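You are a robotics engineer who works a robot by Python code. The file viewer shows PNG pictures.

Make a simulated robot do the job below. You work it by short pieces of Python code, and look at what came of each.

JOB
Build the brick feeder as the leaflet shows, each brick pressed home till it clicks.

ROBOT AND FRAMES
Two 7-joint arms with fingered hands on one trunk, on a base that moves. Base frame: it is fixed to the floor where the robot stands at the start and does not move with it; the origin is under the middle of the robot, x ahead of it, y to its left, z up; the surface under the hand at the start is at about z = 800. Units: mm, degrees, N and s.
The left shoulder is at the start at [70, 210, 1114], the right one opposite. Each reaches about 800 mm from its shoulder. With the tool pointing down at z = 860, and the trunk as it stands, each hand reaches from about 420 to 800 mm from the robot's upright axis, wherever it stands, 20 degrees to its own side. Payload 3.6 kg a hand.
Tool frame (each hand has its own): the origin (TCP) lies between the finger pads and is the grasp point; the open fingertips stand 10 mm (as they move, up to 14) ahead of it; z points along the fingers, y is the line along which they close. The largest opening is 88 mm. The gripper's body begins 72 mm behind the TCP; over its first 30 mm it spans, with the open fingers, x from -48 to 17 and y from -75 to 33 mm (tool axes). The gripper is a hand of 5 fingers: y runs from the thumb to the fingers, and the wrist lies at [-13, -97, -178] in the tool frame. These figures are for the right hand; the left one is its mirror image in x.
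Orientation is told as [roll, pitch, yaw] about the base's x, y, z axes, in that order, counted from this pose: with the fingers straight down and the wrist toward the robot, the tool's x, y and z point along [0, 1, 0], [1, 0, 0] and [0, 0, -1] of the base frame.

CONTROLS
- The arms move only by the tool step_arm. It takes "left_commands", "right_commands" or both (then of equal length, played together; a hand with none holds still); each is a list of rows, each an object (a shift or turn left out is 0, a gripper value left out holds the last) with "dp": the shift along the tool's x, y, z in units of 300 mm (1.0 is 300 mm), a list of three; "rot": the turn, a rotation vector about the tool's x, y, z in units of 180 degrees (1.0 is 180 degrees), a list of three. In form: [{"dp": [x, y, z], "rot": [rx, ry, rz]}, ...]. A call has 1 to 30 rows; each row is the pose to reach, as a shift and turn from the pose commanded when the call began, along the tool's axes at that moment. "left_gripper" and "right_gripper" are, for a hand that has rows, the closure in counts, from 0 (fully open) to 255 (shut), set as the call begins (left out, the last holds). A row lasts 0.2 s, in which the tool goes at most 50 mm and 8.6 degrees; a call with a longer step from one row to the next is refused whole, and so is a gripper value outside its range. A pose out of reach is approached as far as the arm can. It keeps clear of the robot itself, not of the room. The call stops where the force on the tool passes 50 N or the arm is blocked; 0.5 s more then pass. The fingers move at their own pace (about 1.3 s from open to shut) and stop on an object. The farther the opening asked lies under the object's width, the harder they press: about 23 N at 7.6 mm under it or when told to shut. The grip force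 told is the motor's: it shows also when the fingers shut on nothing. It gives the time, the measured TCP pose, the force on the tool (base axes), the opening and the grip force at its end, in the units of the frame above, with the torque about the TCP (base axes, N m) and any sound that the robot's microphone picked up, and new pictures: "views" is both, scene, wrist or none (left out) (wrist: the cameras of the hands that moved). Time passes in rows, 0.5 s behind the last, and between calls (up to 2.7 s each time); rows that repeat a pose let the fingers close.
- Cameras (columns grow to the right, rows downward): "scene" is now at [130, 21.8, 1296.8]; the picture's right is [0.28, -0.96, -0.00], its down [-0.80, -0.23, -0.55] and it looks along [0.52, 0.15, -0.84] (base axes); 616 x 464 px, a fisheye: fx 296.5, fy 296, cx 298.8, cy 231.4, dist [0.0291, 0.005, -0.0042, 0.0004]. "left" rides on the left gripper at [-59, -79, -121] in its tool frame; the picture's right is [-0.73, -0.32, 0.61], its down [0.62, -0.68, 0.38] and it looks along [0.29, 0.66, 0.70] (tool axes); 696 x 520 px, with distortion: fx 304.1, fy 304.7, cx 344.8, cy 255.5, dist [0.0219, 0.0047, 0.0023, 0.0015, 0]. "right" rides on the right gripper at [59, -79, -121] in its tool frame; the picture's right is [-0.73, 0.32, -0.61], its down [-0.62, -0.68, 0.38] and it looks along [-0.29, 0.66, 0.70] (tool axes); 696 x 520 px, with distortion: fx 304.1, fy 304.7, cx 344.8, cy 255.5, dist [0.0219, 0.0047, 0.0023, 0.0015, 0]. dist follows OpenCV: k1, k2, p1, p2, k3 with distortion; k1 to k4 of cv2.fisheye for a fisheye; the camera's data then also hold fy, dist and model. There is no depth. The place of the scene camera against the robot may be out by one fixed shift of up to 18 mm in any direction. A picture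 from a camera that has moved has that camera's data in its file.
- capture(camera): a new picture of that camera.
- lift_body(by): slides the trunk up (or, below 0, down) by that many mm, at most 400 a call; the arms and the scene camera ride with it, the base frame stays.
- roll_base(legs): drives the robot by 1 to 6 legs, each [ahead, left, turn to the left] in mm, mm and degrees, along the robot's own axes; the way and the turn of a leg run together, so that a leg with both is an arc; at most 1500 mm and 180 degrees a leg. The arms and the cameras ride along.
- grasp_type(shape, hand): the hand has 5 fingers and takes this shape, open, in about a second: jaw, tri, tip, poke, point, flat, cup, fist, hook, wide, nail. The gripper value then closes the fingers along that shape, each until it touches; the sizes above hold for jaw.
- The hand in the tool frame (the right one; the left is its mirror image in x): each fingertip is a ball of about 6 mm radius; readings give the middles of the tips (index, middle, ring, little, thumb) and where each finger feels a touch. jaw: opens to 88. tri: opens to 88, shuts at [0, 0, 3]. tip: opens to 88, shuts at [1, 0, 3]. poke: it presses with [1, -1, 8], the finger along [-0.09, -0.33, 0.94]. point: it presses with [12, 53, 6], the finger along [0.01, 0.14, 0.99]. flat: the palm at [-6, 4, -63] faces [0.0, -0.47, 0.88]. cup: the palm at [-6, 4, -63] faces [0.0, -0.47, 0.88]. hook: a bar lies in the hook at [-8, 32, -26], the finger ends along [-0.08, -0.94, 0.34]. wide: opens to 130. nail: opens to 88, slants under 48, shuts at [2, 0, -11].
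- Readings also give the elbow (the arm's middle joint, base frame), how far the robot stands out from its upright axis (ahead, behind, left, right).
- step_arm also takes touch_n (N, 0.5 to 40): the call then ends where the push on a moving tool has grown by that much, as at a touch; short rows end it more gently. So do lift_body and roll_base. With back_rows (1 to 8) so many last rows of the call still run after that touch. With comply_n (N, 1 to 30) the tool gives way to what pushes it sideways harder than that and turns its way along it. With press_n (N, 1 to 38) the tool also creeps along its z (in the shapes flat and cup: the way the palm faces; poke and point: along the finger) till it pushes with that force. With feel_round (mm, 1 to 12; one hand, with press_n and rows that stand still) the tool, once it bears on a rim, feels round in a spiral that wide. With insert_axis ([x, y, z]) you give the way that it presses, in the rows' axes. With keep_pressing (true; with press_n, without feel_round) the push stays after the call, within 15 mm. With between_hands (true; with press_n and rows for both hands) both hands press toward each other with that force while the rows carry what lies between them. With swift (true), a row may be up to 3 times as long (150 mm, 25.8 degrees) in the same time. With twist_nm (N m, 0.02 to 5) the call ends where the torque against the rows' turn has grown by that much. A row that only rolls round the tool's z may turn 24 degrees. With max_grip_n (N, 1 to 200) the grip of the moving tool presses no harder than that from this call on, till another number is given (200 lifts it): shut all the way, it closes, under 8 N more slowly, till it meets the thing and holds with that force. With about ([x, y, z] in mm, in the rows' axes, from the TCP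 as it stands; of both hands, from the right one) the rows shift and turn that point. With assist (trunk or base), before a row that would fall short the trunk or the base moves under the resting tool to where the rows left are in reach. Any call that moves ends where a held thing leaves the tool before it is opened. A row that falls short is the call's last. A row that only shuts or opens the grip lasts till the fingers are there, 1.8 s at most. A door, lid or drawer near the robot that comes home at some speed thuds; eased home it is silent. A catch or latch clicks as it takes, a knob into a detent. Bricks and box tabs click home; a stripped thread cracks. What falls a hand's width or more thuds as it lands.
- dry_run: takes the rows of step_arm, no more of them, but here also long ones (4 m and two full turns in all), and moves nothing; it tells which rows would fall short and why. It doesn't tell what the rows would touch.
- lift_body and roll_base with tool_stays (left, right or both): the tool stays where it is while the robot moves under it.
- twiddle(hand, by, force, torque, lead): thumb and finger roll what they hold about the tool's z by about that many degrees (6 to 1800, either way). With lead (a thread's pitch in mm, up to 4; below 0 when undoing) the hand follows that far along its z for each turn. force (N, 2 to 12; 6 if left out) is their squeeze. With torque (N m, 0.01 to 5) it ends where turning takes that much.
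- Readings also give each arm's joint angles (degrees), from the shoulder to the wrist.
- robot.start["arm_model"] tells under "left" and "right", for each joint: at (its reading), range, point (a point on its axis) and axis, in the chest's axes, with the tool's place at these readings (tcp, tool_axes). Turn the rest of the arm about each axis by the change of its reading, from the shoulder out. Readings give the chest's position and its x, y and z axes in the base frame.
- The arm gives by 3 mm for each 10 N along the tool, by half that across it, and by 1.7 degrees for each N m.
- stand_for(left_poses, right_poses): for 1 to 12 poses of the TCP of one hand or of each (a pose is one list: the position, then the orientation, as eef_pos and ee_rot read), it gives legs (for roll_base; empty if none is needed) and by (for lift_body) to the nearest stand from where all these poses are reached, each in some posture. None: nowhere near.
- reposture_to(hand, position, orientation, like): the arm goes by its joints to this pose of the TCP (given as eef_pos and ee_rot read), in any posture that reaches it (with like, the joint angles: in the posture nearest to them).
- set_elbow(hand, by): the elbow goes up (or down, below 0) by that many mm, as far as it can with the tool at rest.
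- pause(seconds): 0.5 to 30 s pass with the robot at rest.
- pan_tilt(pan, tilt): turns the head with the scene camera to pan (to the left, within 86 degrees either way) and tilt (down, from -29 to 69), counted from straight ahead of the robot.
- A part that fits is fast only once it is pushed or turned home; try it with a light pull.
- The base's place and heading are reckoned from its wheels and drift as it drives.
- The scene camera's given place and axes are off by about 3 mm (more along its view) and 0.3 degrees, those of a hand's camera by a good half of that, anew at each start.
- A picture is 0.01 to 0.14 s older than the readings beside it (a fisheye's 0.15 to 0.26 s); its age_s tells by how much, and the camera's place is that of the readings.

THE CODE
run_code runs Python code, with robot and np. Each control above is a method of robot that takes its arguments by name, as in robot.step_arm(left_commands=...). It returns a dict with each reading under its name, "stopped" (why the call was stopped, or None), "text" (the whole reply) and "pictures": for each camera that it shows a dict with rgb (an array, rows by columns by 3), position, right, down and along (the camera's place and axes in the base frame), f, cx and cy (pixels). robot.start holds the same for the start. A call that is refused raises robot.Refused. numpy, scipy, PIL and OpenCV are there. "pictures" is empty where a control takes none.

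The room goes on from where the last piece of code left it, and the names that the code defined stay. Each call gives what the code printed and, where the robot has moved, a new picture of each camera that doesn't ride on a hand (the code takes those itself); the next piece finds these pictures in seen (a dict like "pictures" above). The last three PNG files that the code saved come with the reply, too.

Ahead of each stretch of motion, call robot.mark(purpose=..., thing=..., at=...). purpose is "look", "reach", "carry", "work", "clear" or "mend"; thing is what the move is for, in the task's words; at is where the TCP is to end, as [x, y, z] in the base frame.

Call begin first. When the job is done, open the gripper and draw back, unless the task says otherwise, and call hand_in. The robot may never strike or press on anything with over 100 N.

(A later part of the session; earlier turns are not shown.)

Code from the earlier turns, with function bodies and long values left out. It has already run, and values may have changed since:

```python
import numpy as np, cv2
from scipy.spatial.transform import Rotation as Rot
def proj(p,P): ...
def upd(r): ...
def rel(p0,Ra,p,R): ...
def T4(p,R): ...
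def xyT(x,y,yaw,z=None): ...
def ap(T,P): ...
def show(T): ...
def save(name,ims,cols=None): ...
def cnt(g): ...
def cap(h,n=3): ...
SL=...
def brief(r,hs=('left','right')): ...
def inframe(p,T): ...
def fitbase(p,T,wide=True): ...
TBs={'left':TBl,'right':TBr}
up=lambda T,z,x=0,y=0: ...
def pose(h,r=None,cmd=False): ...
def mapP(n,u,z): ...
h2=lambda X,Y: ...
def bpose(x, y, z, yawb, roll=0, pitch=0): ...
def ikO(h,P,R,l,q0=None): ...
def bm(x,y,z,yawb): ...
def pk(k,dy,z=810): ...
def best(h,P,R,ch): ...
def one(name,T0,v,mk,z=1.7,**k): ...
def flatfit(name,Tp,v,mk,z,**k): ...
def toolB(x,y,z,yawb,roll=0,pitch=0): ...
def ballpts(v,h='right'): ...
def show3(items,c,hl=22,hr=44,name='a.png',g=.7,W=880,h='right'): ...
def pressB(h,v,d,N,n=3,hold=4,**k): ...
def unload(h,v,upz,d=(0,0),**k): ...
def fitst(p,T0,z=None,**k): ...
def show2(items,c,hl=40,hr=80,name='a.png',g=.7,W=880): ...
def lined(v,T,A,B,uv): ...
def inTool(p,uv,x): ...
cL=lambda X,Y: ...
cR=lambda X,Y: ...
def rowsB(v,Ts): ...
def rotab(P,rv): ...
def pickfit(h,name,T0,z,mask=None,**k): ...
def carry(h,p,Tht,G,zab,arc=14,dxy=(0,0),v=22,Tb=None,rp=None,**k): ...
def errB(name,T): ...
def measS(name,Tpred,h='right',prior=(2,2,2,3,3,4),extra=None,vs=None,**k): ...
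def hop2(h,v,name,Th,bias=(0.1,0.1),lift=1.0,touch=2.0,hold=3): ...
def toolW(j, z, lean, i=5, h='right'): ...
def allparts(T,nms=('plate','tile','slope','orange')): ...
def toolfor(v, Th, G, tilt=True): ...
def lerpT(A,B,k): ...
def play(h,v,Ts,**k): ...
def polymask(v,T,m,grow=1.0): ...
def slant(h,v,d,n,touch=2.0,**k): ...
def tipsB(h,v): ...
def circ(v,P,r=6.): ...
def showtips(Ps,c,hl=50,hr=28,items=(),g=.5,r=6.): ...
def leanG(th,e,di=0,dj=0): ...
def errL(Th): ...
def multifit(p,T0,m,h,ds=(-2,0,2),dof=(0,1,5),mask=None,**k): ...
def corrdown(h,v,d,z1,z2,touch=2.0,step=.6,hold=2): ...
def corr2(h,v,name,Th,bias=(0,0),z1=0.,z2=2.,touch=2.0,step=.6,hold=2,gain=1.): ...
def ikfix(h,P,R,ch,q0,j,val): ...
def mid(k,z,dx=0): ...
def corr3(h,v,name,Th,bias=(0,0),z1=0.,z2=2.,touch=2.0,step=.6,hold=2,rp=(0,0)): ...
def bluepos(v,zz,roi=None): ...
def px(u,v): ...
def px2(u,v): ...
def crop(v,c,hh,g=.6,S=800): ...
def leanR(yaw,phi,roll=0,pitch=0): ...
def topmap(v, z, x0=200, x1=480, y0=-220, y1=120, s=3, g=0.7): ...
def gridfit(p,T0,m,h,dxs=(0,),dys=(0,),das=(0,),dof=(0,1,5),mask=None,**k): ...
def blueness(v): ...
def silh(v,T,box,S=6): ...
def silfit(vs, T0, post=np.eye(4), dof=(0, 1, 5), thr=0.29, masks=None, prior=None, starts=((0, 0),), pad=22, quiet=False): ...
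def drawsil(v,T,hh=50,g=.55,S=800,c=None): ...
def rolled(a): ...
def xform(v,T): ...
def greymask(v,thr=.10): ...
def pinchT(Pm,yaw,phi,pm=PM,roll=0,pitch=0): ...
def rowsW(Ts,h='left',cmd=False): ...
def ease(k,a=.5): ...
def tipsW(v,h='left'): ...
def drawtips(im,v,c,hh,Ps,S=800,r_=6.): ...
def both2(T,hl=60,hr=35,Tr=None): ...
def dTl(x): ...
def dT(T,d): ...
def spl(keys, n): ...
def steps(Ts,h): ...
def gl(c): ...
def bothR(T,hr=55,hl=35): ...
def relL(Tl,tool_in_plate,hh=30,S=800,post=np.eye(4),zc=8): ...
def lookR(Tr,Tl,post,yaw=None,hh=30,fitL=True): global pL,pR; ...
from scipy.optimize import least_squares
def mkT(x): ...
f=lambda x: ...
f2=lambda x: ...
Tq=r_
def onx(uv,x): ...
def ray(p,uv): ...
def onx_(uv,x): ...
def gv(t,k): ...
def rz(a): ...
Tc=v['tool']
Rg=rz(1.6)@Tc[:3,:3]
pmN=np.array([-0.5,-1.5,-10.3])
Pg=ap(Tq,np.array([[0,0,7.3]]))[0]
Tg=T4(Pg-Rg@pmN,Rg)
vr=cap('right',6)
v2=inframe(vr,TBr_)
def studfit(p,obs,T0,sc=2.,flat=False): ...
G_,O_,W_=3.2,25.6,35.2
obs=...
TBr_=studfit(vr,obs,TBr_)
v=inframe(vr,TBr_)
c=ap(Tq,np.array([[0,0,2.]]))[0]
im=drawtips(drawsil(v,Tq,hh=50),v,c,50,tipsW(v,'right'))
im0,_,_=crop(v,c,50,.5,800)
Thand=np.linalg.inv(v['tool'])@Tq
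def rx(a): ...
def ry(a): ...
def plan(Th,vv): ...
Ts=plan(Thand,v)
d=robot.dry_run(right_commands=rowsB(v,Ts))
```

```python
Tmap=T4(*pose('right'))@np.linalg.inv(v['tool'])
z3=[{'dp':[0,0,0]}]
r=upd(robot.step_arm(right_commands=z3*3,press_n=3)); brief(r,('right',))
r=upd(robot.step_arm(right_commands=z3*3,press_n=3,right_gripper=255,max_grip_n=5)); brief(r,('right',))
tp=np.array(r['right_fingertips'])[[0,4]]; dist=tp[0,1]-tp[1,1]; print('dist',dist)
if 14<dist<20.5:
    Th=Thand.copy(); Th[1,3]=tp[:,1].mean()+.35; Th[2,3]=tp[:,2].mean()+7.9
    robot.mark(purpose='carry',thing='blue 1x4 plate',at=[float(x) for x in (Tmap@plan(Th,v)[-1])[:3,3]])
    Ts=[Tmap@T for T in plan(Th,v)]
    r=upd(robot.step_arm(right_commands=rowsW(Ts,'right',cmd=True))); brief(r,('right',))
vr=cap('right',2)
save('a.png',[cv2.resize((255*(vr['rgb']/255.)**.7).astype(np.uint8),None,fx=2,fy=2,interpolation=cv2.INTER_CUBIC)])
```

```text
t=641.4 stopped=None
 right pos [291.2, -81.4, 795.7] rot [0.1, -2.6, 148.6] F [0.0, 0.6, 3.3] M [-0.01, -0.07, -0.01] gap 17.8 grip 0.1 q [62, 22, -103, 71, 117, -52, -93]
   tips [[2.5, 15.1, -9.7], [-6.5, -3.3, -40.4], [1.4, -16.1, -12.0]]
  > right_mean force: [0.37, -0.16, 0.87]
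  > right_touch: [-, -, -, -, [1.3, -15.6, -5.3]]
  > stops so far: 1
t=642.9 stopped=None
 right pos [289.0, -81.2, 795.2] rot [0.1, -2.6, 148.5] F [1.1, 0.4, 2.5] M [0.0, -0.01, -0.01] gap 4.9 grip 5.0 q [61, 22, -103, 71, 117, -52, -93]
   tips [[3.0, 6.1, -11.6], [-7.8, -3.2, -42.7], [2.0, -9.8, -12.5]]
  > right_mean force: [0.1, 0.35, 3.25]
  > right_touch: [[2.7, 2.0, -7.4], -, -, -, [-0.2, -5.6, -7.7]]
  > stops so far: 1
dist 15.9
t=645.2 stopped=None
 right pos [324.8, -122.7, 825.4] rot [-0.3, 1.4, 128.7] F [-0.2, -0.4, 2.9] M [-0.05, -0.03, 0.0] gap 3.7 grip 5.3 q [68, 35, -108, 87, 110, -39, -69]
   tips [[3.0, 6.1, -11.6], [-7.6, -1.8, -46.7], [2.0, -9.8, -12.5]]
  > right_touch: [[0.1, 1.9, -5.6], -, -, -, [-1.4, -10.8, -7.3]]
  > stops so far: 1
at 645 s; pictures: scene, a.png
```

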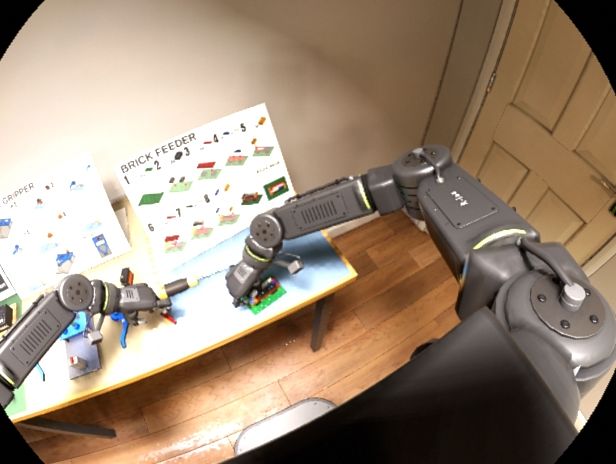

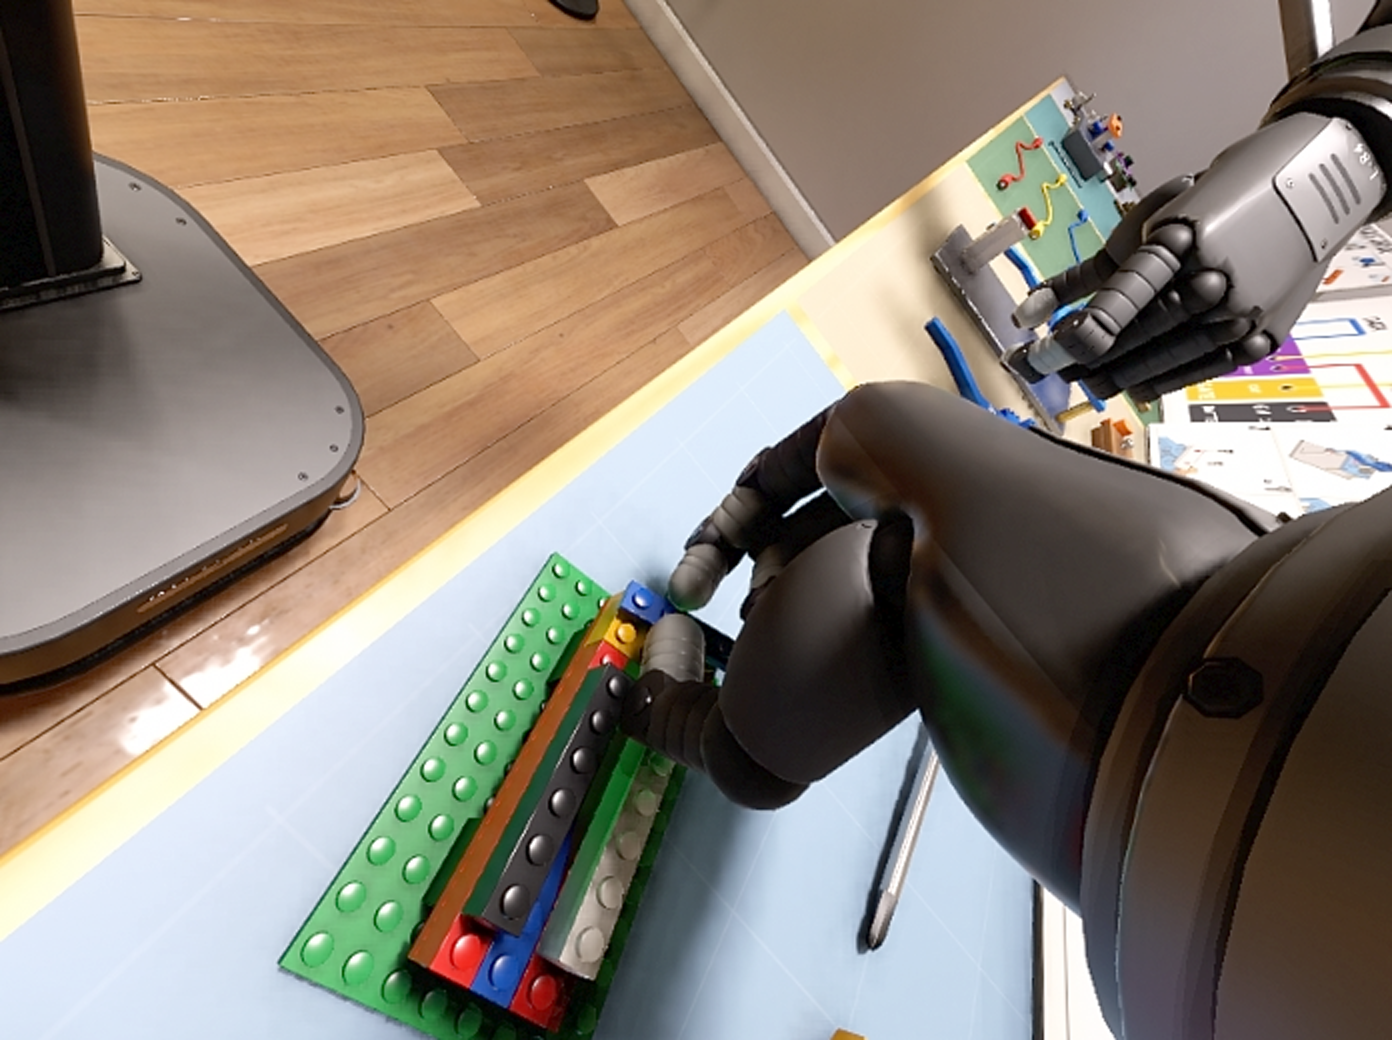

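```python
vr=cap('right',8); vl=cap('left',6)
obs=[((559,569),(-44,-28,G_)),((545,593),(-36,-28,G_)),((530,617),(-28,-28,G_)),((513,643),(-20,-28,G_)),((495,671),(-12,-28,G_)),((476,701),(-4,-28,G_)),((455,734),(4,-28,G_)),((432,769),(12,-28,G_)),((407,807),(20,-28,G_)),((380,849),(28,-28,G_)),((350,896),(36,-28,G_)),((317,948),(44,-28,G_)),
((583,587),(-44,-20,G_)),((570,610),(-36,-20,G_)),((555,635),(-28,-20,G_)),((540,661),(-20,-20,G_)),((523,689),(-12,-20,G_)),((505,720),(-4,-20,G_)),((485,752),(4,-20,G_)),((464,788),(12,-20,G_)),((441,826),(20,-20,G_)),((416,868),(28,-20,G_)),((388,915),(36,-20,G_)),((357,967),(44,-20,G_)),
((625,632),(-28,-12,O_)),((464,950),(36,-12,O_)),((504,971),(36,-4,O_)),((545,991),(36,4,O_)),
((617,686),(-12,-12,W_)),((600,721),(-4,-12,W_)),((582,759),(4,-12,W_)),((561,802),(12,-12,W_)),((539,848),(20,-12,W_)),((514,900),(28,-12,W_)),((590,944),(28,4,W_)),((610,892),(20,4,W_))]
TBr_=studfit(vr,obs,TBr_); v=inframe(vr,TBr_); print('tool',show(v['tool'])); print(np.round(tipsW(v,'right'),1))
P0=v['tool']@Th; print(show(P0))
c=np.array([-34,-2,28.])
im=drawtips(drawsil(v,SL['blue']@xyT(0,0,0,1.7),hh=40,c=c,g=.5),v,c,40,tipsW(v,'right')); im0,_,_=crop(v,c,40,.45,800); save('a.png',[im,im0])
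save('b.png',[cv2.resize((255*(vl['rgb']/255.)**.6).astype(np.uint8),None,fx=2,fy=2,interpolation=cv2.INTER_CUBIC)])
```

```text
studfit [ 345.17 -153.76  798.84   -0.42   -0.24  -51.82] 0.36
tool [ -37.23   -1.04   26.08 -178.84    0.72  -89.53]
[[-43.5  -4.2  37.5]
 [-27.7  -3.1  38.7]]
[-35.81  -0.84  30.26  -3.82  -0.19  90.47]
at 645 s; pictures: a.png, b.png
```

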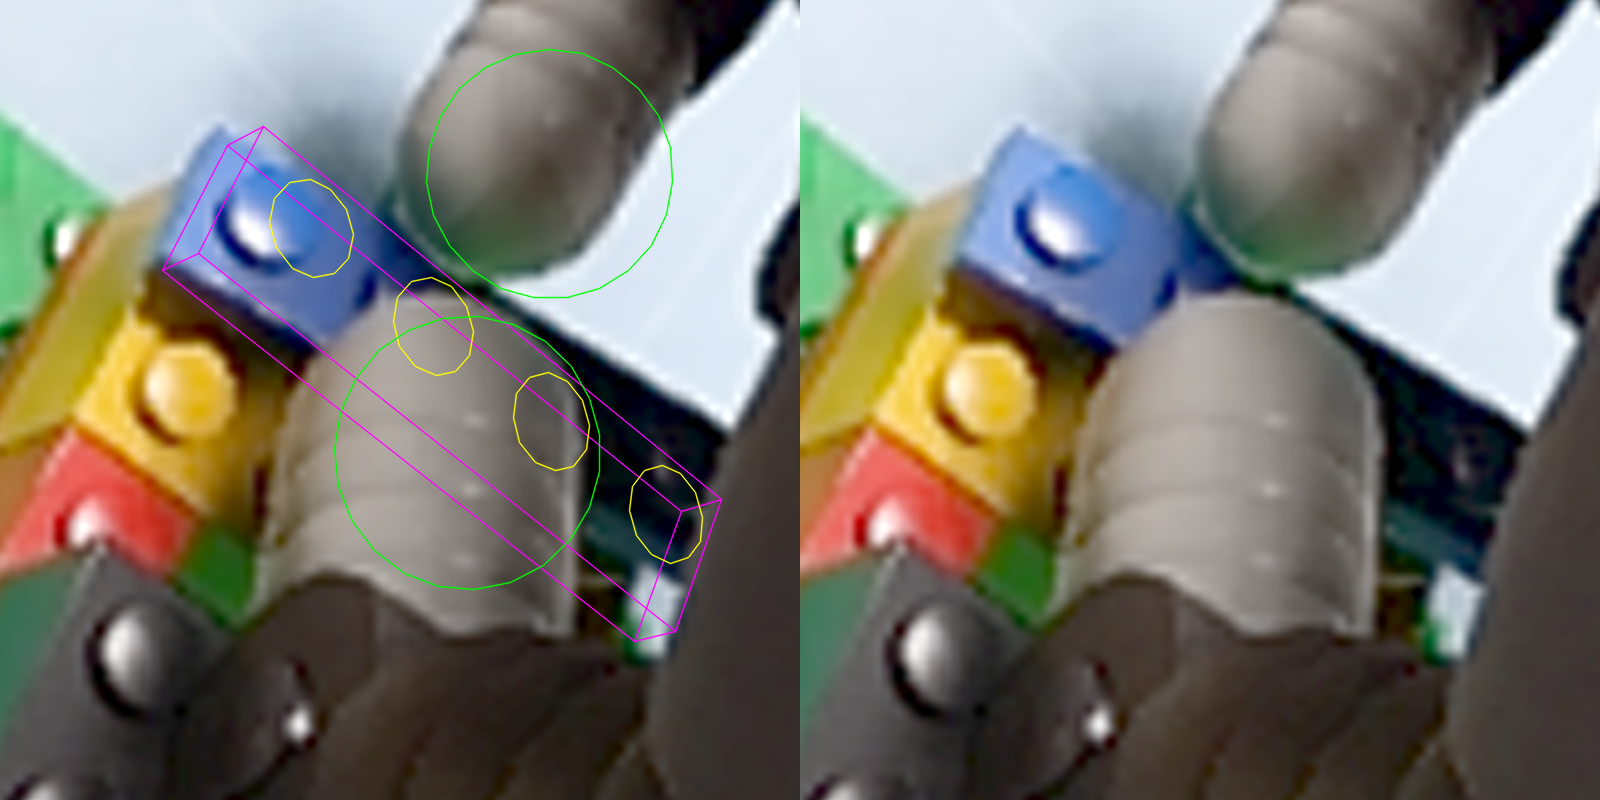

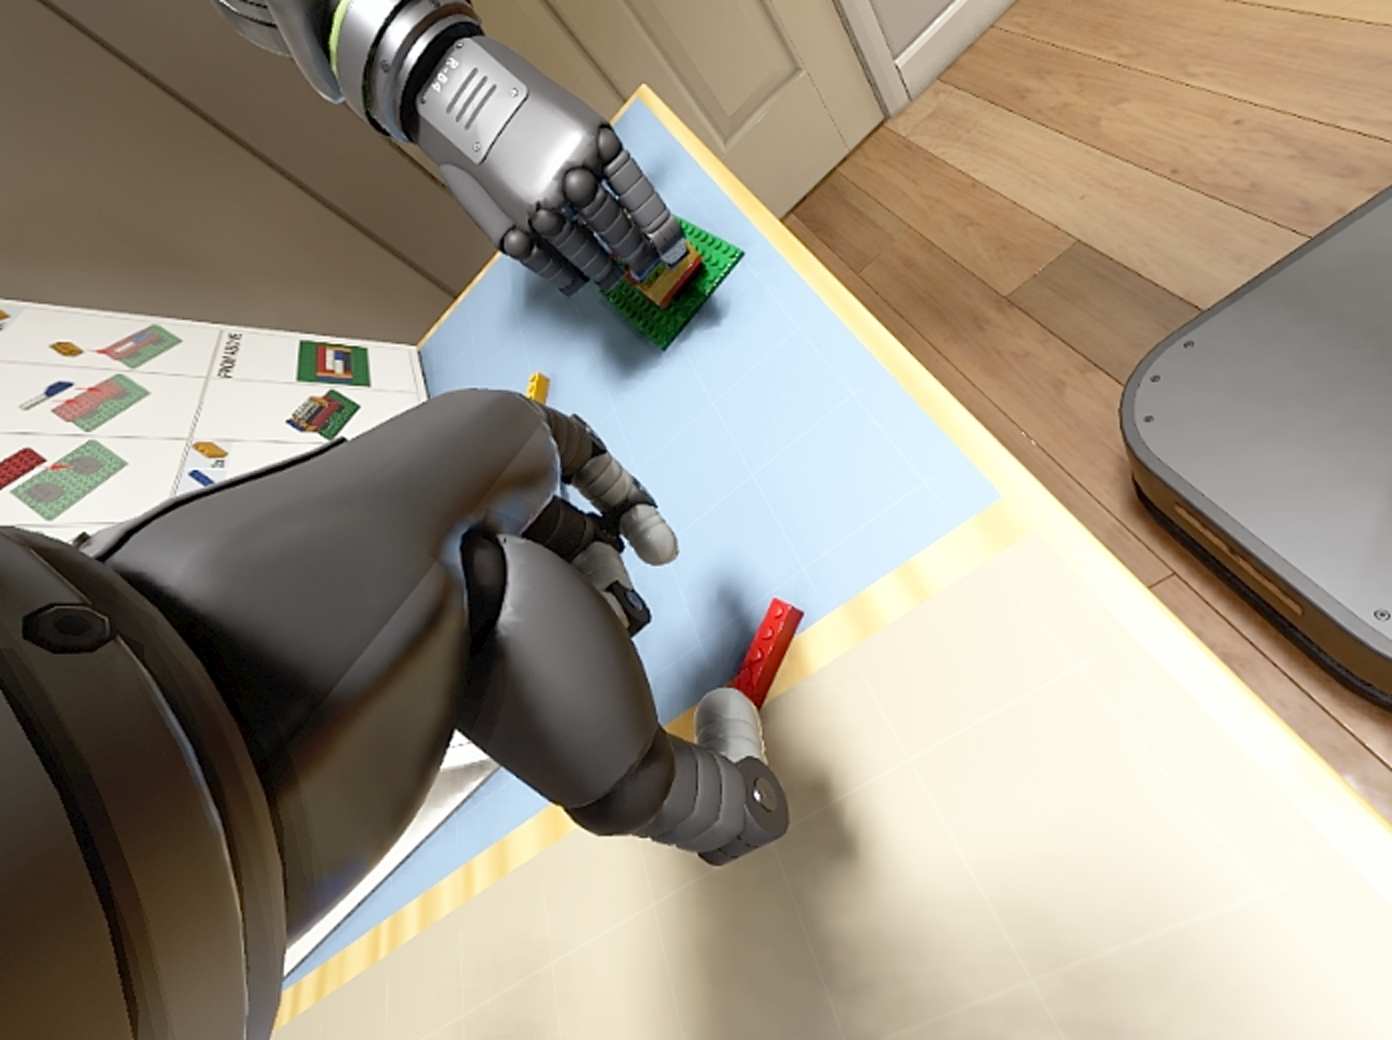

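```python
vl=cap('left',16)
TBl_=fitbase(vl,TBs['left']); TBs['left']=TBl_; TBs['right']=TBr_
wl=inframe(vl,TBl_)
def drawbox(im,v,c,hh,T,dims,col=(255,0,255),S=800):
    cc=np.round(proj(v,np.array(c,float)).ravel()).astype(int); s=S/(2*hh); t=np.array([S/2-s*cc[0],S/2-s*cc[1]])
    l,w,h=dims; B=np.array([[a*l/2,b*w/2,z] for a in(-1,1) for b in(-1,1) for z in(0,h)]); Pp=proj(v,ap(T,B))*s+t
    for a in range(8):
        for b_ in range(a):
            if (B[a]!=B[b_]).sum()==1: cv2.line(im,tuple(np.round(Pp[a]).astype(int)),tuple(np.round(Pp[b_]).astype(int)),col,1,cv2.LINE_AA)
    return im
c=np.array([-36,0,26.])
im=drawsil(wl,SL['blue']@xyT(0,0,0,1.7),hh=36,c=c,g=.5); im=drawbox(im,wl,c,36,SL['orange'],(31.8,15.8,9.6),(0,255,255))
im0,_,_=crop(wl,c,36,.5,800); save('a.png',[im,im0])
```

```text
base left [ 350.33 -150.79  801.58    0.02   -0.06  -51.87] (0.15, 436)
at 645 s; pictures: a.png
```

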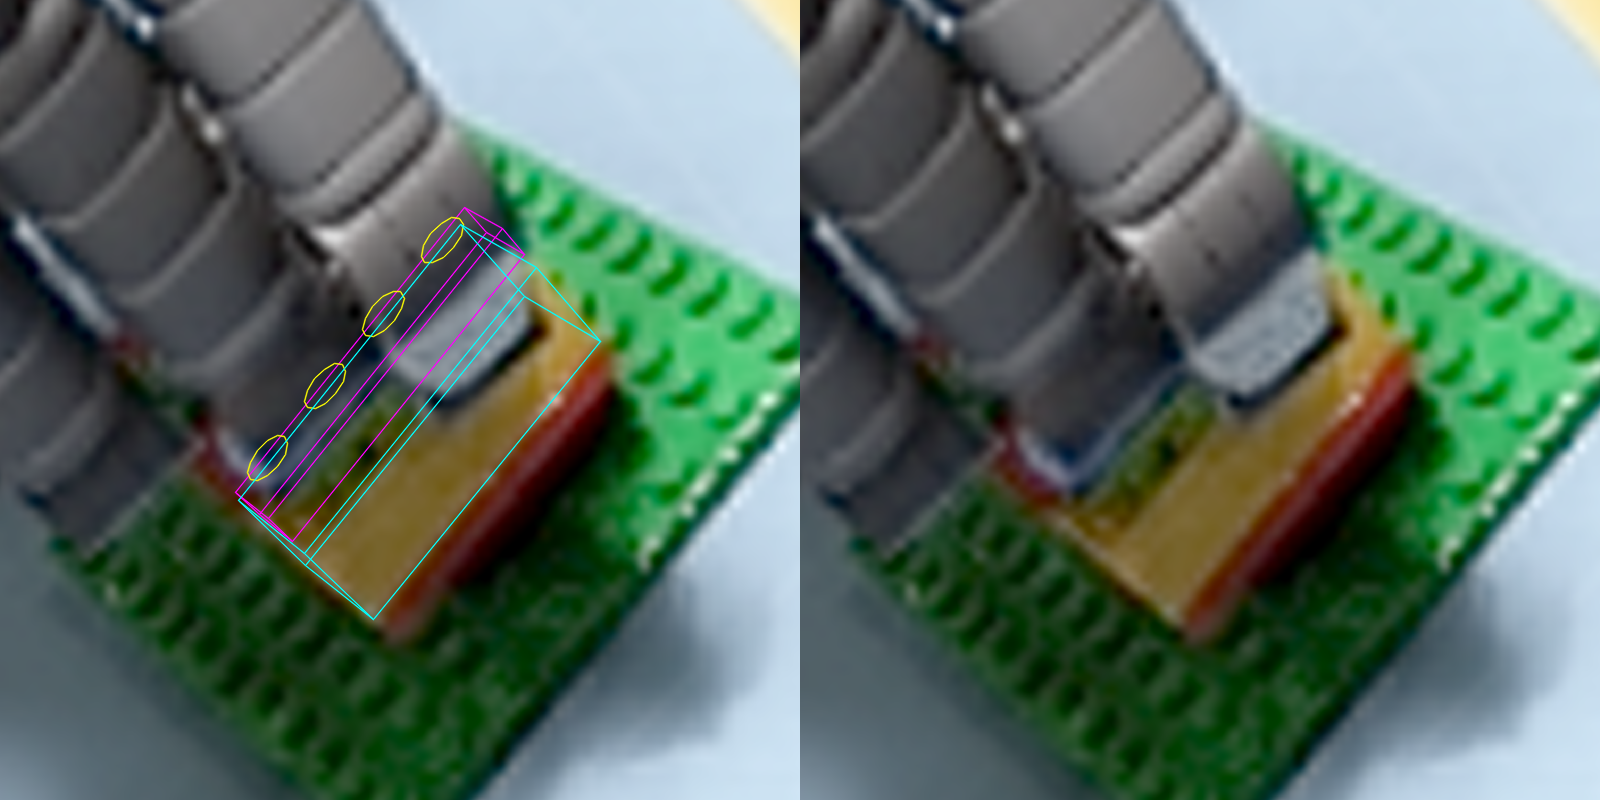

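```python
def uncrop(v,c,hh,pts,S=800):
    cc=np.round(proj(v,np.array(c,float)).ravel()).astype(int); s=S/(2*hh); t=np.array([S/2-s*cc[0],S/2-s*cc[1]]); return (np.array(pts,float)-t)/s
def ptfit(T0,pts,lines,prior=None):
    def TT(x): return T0@mkT(x)
    def f(x):
        T=TT(x); e=[]
        for vv,uv,P,w in pts: e+=list(w*(proj(vv,ap(T,np.array([P],float)))[0]-uv))
        for vv,uv,(A,B),w in lines:
            a,b=proj(vv,ap(T,np.array([A,B],float))); n=np.array([b[1]-a[1],a[0]-b[0]]); n/=np.linalg.norm(n); e.append(w*(uv-a)@n)
        if prior is not None: e+=list(x/np.array(prior)*.3)
        return np.array(e)
    s=least_squares(f,np.zeros(6)); T=TT(s.x); print('ptfit',show(T),np.round(s.fun,1)); return T
cR=np.array([-34,-2,28.]); cL=np.array([-36,0,26.])
uR=lambda p:uncrop(v,cR,40,p); uL=lambda p:uncrop(wl,cL,36,p)
L_,W2=15.9,3.9
# plate frame: x along +j, y along -i
pts=[(v,uR((224,126)),(-L_,W2,3.2),1),(v,uR((272,215)),(-12,0,4.6),1),(v,uR((147,270)),(-L_,-W2,0),.7),(wl,uL((277,497)),(L_,W2,0),1)]
lines=[(v,uR((730,430)),((-L_,W2,3.2),(L_,W2,3.2)),1),(v,uR((500,295)),((-L_,W2,3.2),(L_,W2,3.2)),1),(v,uR((330,345)),((-L_,-W2,3.2),(L_,-W2,3.2)),1),(v,uR((170,258)),((-L_,-W2,3.2),(L_,-W2,3.2)),1),(wl,uL((385,380)),((-L_,W2,0),(L_,W2,0)),.7)]
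Tp=ptfit(P0,pts,lines,prior=(2,1,2,8,15,6))
print(np.round(ap(Tp,np.array([[-L_,0,0],[L_,0,0]])),1))
save('a.png',[drawsil(v,Tp,hh=40,c=cR,g=.4),drawsil(wl,Tp,hh=36,c=cL,g=.45)])
```

```text
ptfit [-35.72  -1.31  29.5   -3.91  -8.71  93.3 ] [-0.2 -0.3  0.5  0.1 -0.7  0.6 -0.2 -0.1  0.1 -0.3  0.3 -0.4 -0.3 -0.1 -0.  -0.1 -0.  -0.2  0.1]
[[-34.8 -17.   27.1]
 [-36.6  14.4  31.9]]
at 645 s; pictures: a.png
```

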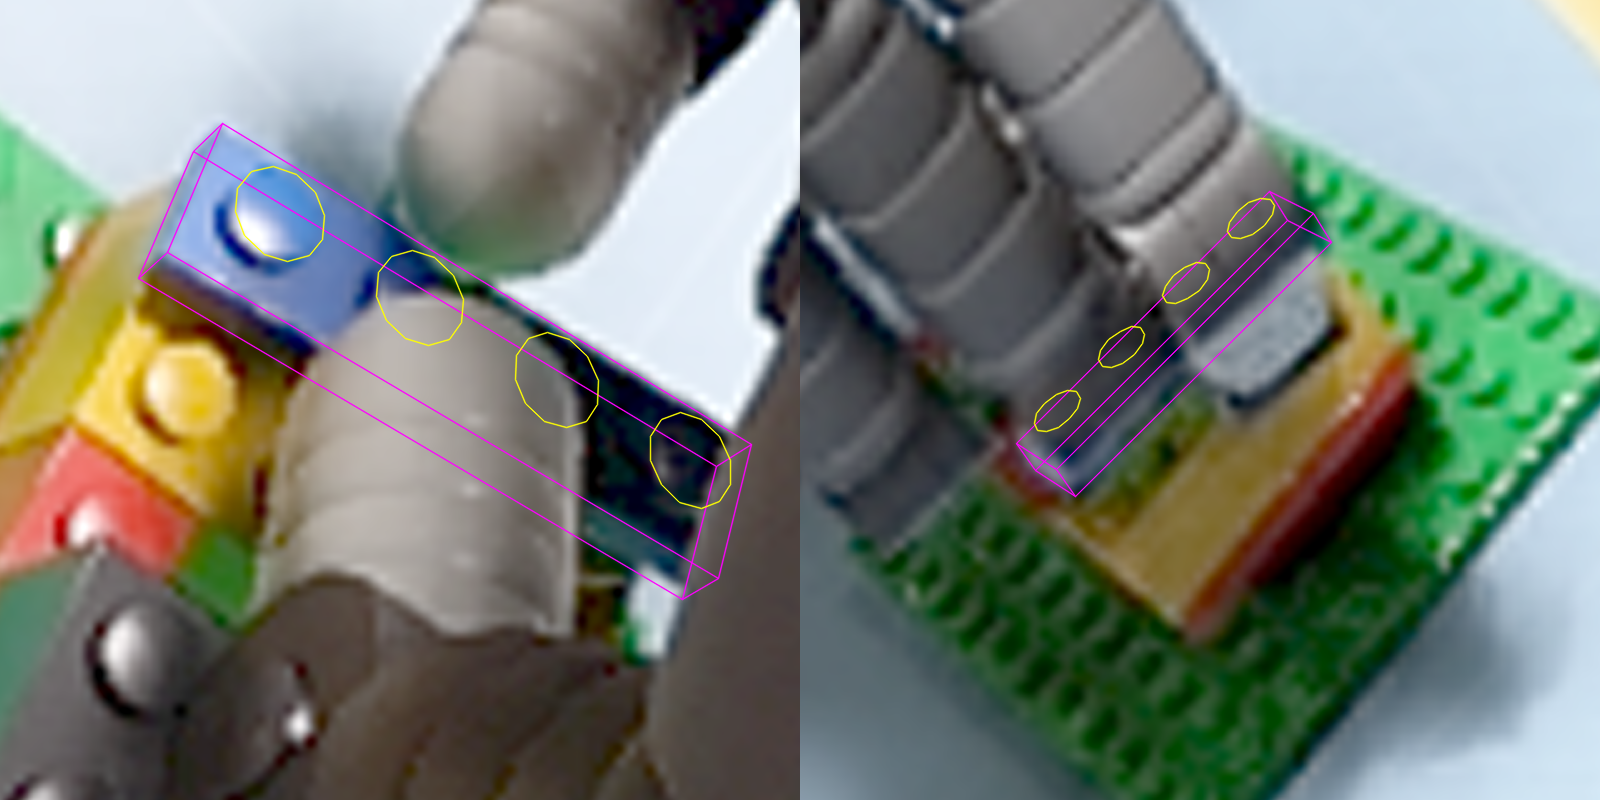

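```python
def about(P,Tr): return T4(P,np.eye(3))@Tr@T4(-np.array(P,float),np.eye(3))
pc=Tp[:3,3].copy()
dTc=T4([-.15,1.0,-.4],np.eye(3))@about(pc,ry(-5)@xyT(0,0,-3,0))
Tg=dTc@v['tool']; print(show(dTc@Tp),show(Tg),np.round(ap(dTc,tipsW(v,'right')),1))
Tmap=T4(*pose('right'))@np.linalg.inv(v['tool'])
Ts=[Tmap@lerpT(v['tool'],Tg,.5),Tmap@Tg]
r=upd(robot.step_arm(right_commands=rowsW(Ts,'right',cmd=True))); brief(r,('right',))
vr=cap('right',3); vl=cap('left',8)
def stud_pred(p,T,S): return [ (tuple(proj(p,ap(T,np.array([[c[0],c[1],c[2]+.9]])))[0]*2+.5),c) for c in S]
im=cv2.resize((255*(vr['rgb']/255.)**.7).astype(np.uint8),None,fx=2,fy=2,interpolation=cv2.INTER_CUBIC)
save('a.png',[im])
```

```text
[-35.87  -0.31  29.1   -8.97  -8.65  91.07] [ -37.06    0.04   25.56 -173.84    0.94  -92.45] [[-44.5  -2.8  36.4]
 [-28.8  -2.5  39. ]]
t=646.8 stopped=None
 right pos [326.3, -121.8, 824.1] rot [-0.4, 6.7, 125.7] F [0.8, -0.2, 1.2] M [-0.02, 0.03, 0.01] gap 3.0 grip 4.7 q [72, 33, -113, 89, 102, -36, -56]
   tips [[2.5, 6.3, -10.4], [-7.6, -1.8, -46.7], [2.0, -9.8, -12.5]]
  > right_touch: [[1.3, 1.5, -5.8], -, -, -, [-0.6, -7.0, -6.1]]
  > stops so far: 1
at 647 s; pictures: scene, a.png
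```

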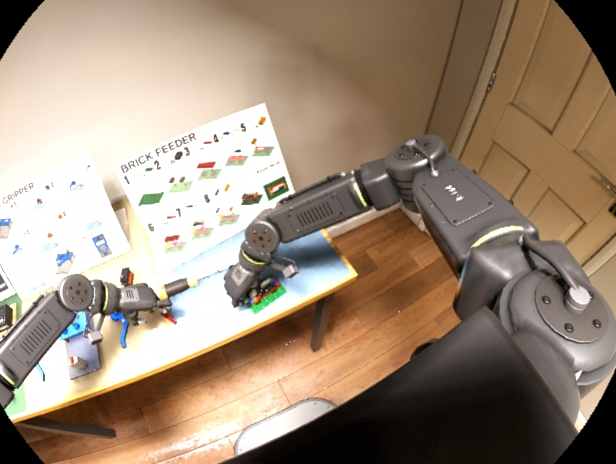

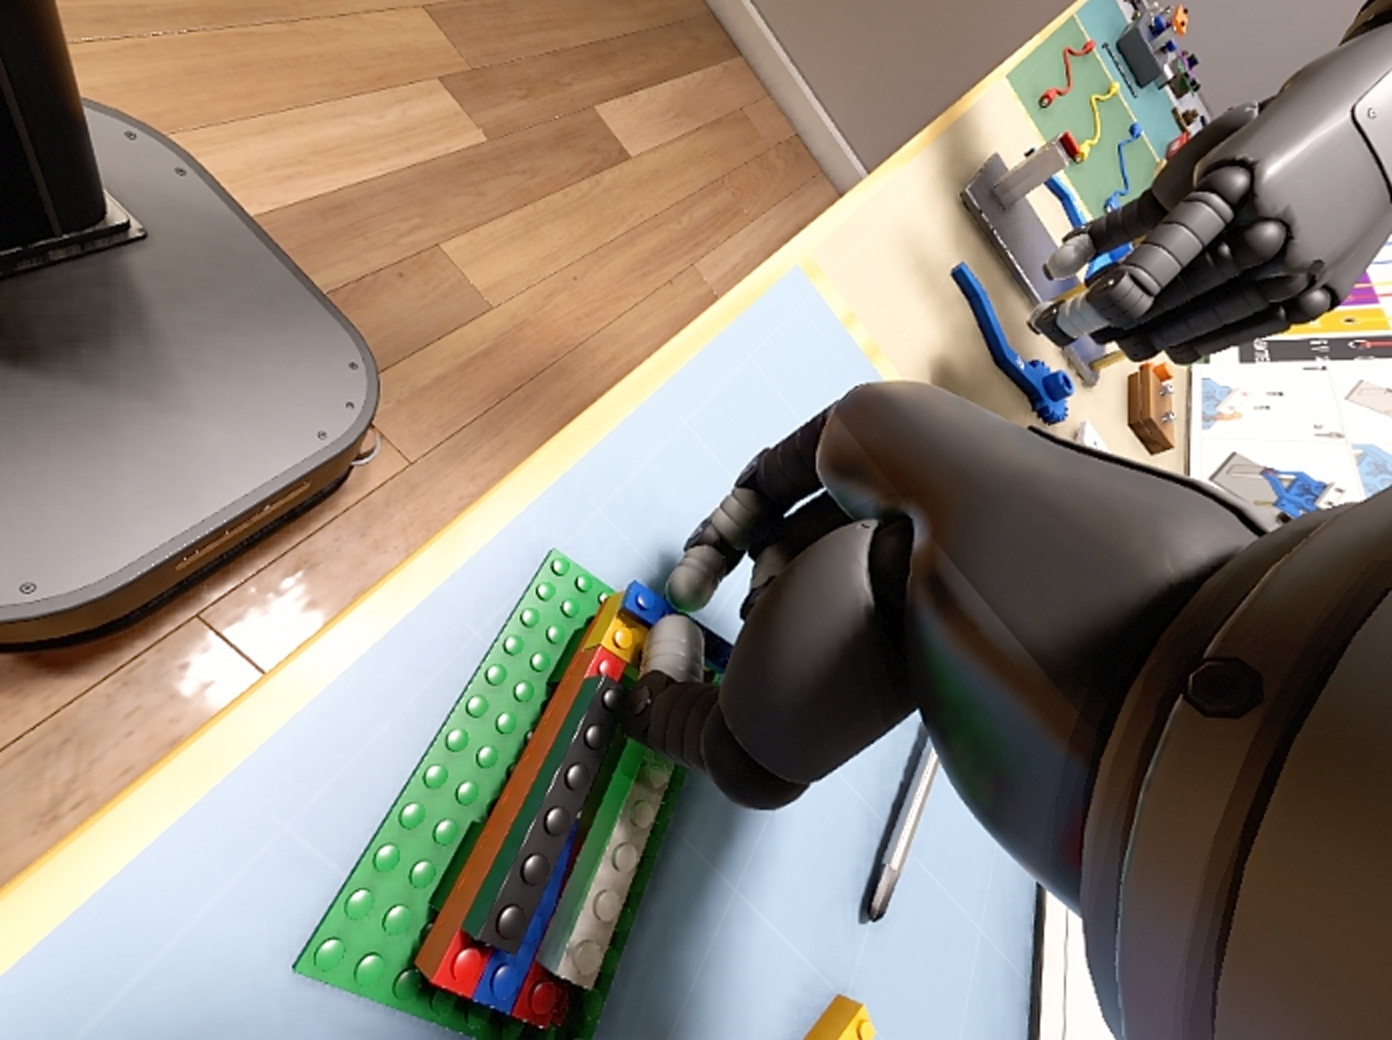

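```python
vr=cap('right',8); vl=cap('left',12)
obs=[((559,565),(-44,-28,G_)),((544,590),(-36,-28,G_)),((529,616),(-28,-28,G_)),((513,644),(-20,-28,G_)),((495,674),(-12,-28,G_)),((477,705),(-4,-28,G_)),((456,739),(4,-28,G_)),((435,775),(12,-28,G_)),((411,814),(20,-28,G_)),((386,857),(28,-28,G_)),((358,904),(36,-28,G_)),((328,954),(44,-28,G_)),
((583,583),(-44,-20,G_)),((569,607),(-36,-20,G_)),((555,633),(-28,-20,G_)),((540,661),(-20,-20,G_)),((523,690),(-12,-20,G_)),((505,722),(-4,-20,G_)),((486,756),(4,-20,G_)),((466,792),(12,-20,G_)),((445,830),(20,-20,G_)),((421,873),(28,-20,G_)),((396,918),(36,-20,G_)),((368,968),(44,-20,G_)),
((623,638),(-28,-12,O_)),((606,669),(-20,-12,O_)),((466,965),(36,-12,O_)),((504,981),(36,-4,O_)),((543,998),(36,4,O_)),
((611,698),(-12,-12,W_)),((594,736),(-4,-12,W_)),((576,776),(4,-12,W_)),((556,820),(12,-12,W_)),((534,868),(20,-12,W_)),((510,920),(28,-12,W_)),((587,957),(28,4,W_)),((607,905),(20,4,W_))]
TBr_=studfit(vr,obs,TBr_); v=inframe(vr,TBr_); print('tool',show(v['tool'])); print(np.round(tipsW(v,'right'),1))
TBl_=fitbase(vl,TBl_); wl=inframe(vl,TBl_)
Tp1=dTc@Tp
save('a.png',[drawsil(v,Tp1,hh=40,c=cR,g=.4),crop(v,cR,40,.4,800)[0]])
save('b.png',[drawsil(wl,Tp1,hh=36,c=cL,g=.45),crop(wl,cL,36,.45,800)[0]])
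```

```text
studfit [ 347.19 -152.12  798.93   -0.39   -0.13  -51.62] 0.34
tool [ -38.16   -0.02   24.16 -173.58    0.9   -92.67]
[[-45.7  -2.3  33.7]
 [-29.9  -2.6  37.6]]
base left [ 351.44 -150.95  801.44    0.03   -0.09  -51.62] (0.13, 408)
at 647 s; pictures: a.png, b.png
```

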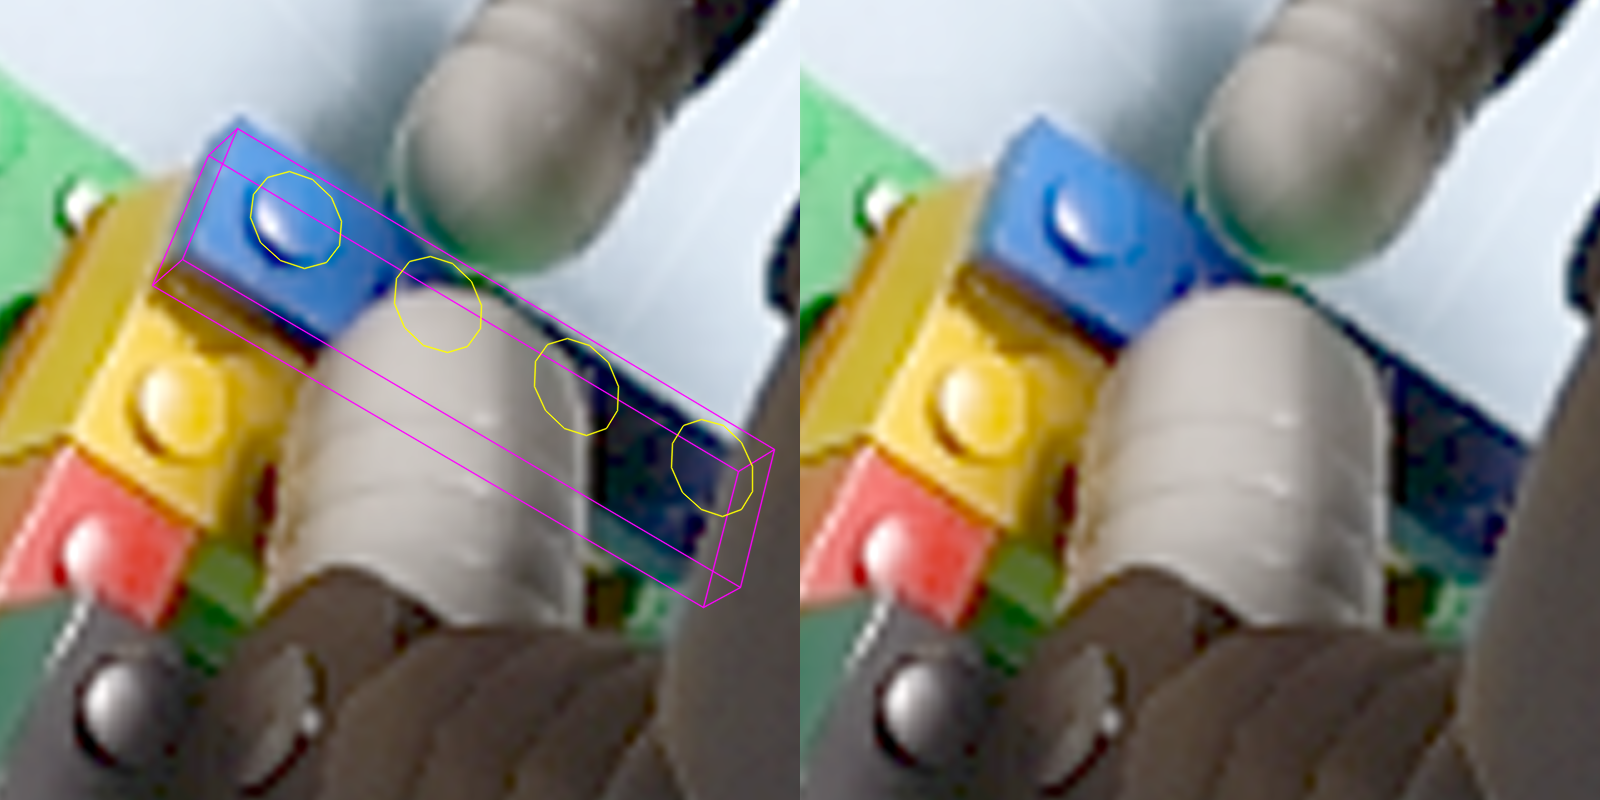

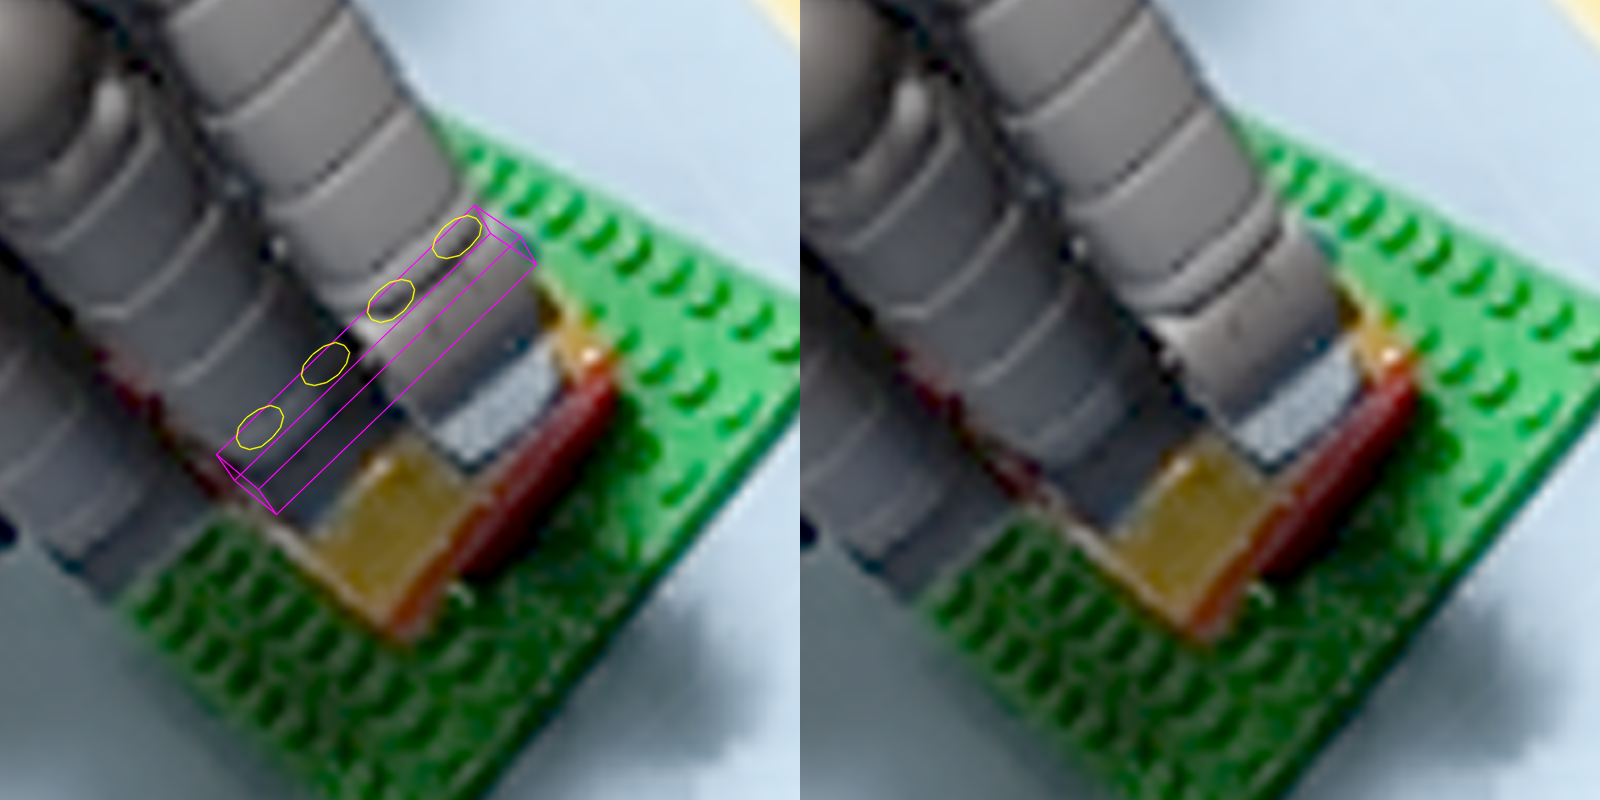

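```python
uR=lambda p:uncrop(v,cR,40,p)
P0=v['tool']@np.linalg.inv(np.linalg.inv(dTc)@Tg)@Tp; print(show(P0))
pts=[(v,uR((243,117)),(-L_,W2,3.2),1),(v,uR((298,213)),(-12,0,4.6),1),(v,uR((186,250)),(-L_,-W2,3.2),.7)]
lines=[(v,uR((730,445)),((-L_,W2,3.2),(L_,W2,3.2)),1),(v,uR((520,297)),((-L_,W2,3.2),(L_,W2,3.2)),1),(v,uR((335,335)),((-L_,-W2,3.2),(L_,-W2,3.2)),1)]
Tp2=ptfit(P0,pts,lines,prior=(.6,.7,.7,8,10,2.5))
print(np.round(ap(Tp2,np.array([[-L_,-W2,0],[-L_,W2,0],[L_,-W2,0],[L_,W2,0]])),1))
save('a.png',[drawsil(v,Tp2,hh=40,c=cR,g=.4),drawsil(v,SL['blue']@xyT(0,0,0,1.5),hh=40,c=cR,g=.4)])
```

```text
[-36.99  -0.36  27.7   -9.23  -8.59  90.89]
ptfit [-36.54  -0.22  27.49  -9.93  -4.35  90.31] [ 0.  -0.1  0.1 -0.1  0.2 -0.3 -0.3  0.3  0.4  0.  -0.2 -0.1 -0.   0.1  0. ]
[[-32.6 -16.1  27. ]
 [-40.3 -16.   25.6]
 [-32.8  15.6  29.4]
 [-40.5  15.7  28. ]]
at 647 s; pictures: a.png
```

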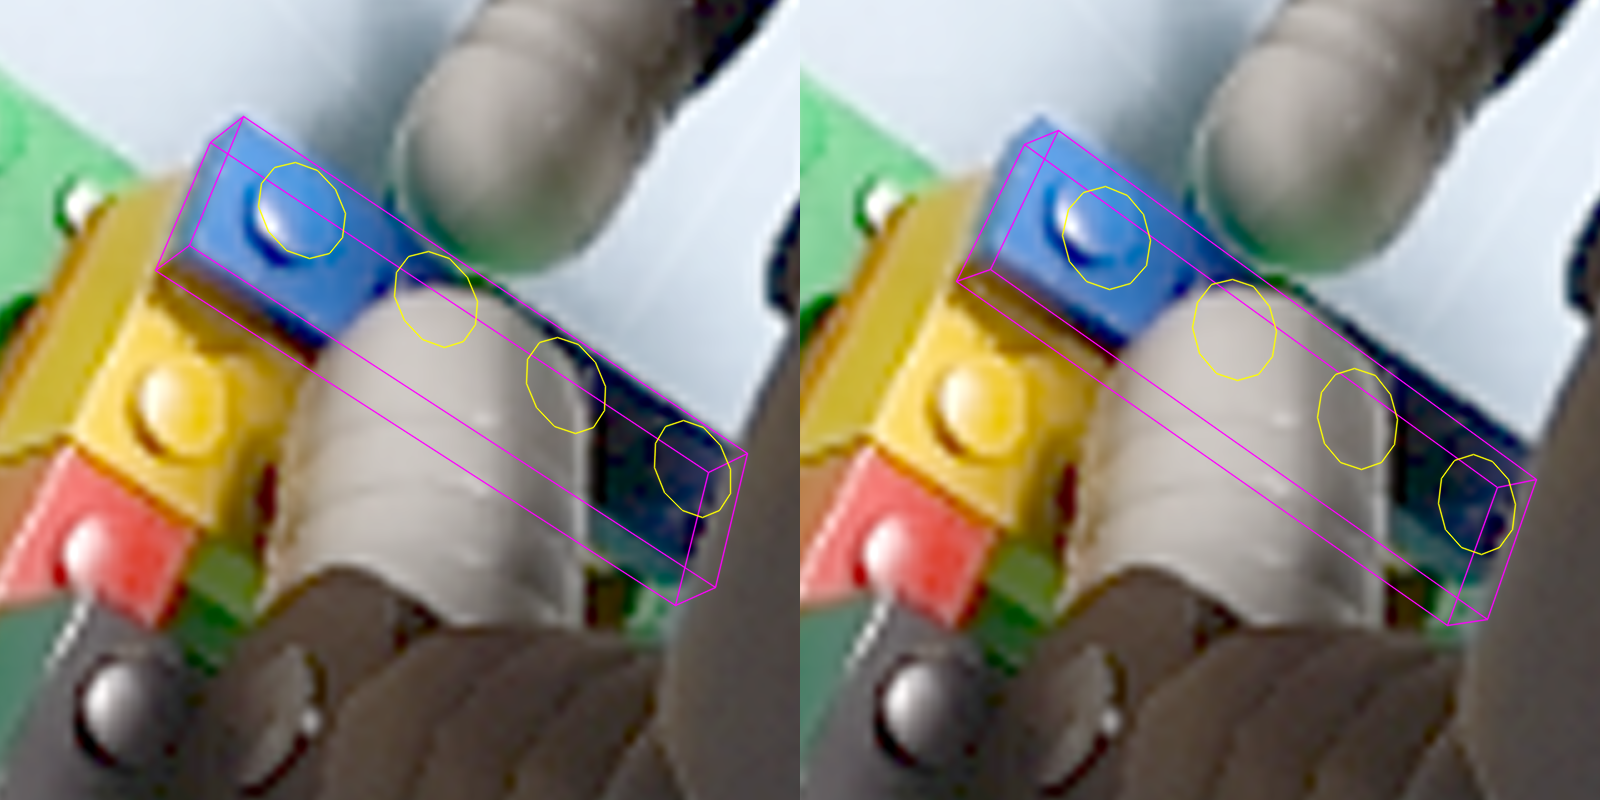

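```python
p0,Ra=pose('right')
robot.mark(purpose='clear',thing='blue 1x4 plate',at=[float(p0[0]),float(p0[1]),float(p0[2]+22)])
rows=[rel(p0,Ra,p0+[0,0,z],Ra) for z in (.2,.8,3,8,15,22)]
r=upd(robot.step_arm(right_commands=rows,right_gripper=cnt(8))); brief(r,('right',))
vr=cap('right',8); vl=cap('left',12)
save('a.png',[cv2.resize((255*(vr['rgb']/255.)**.7).astype(np.uint8),None,fx=2,fy=2,interpolation=cv2.INTER_CUBIC)])
TBl_=fitbase(vl,TBl_); wl=inframe(vl,TBl_)
save('b.png',[drawsil(wl,SL['blue']@xyT(0,0,0,1.4),hh=36,c=cL,g=.45),crop(wl,cL,36,.45,800)[0]])
```

```text
t=649.0 stopped=None
 right pos [328.1, -121.9, 844.4] rot [-0.4, 6.7, 125.7] F [-0.5, -0.5, 0.1] M [-0.01, 0.0, -0.02] gap 8.3 grip 0.1 q [74, 35, -112, 92, 101, -38, -54]
   tips [[2.5, 9.9, -10.1], [-6.7, -3.3, -39.7], [2.4, -10.7, -11.6]]
  > stops so far: 1
base left [ 351.7  -151.36  801.36    0.02   -0.12  -51.67] (0.13, 515)
at 649 s; pictures: scene, a.png, b.png
```

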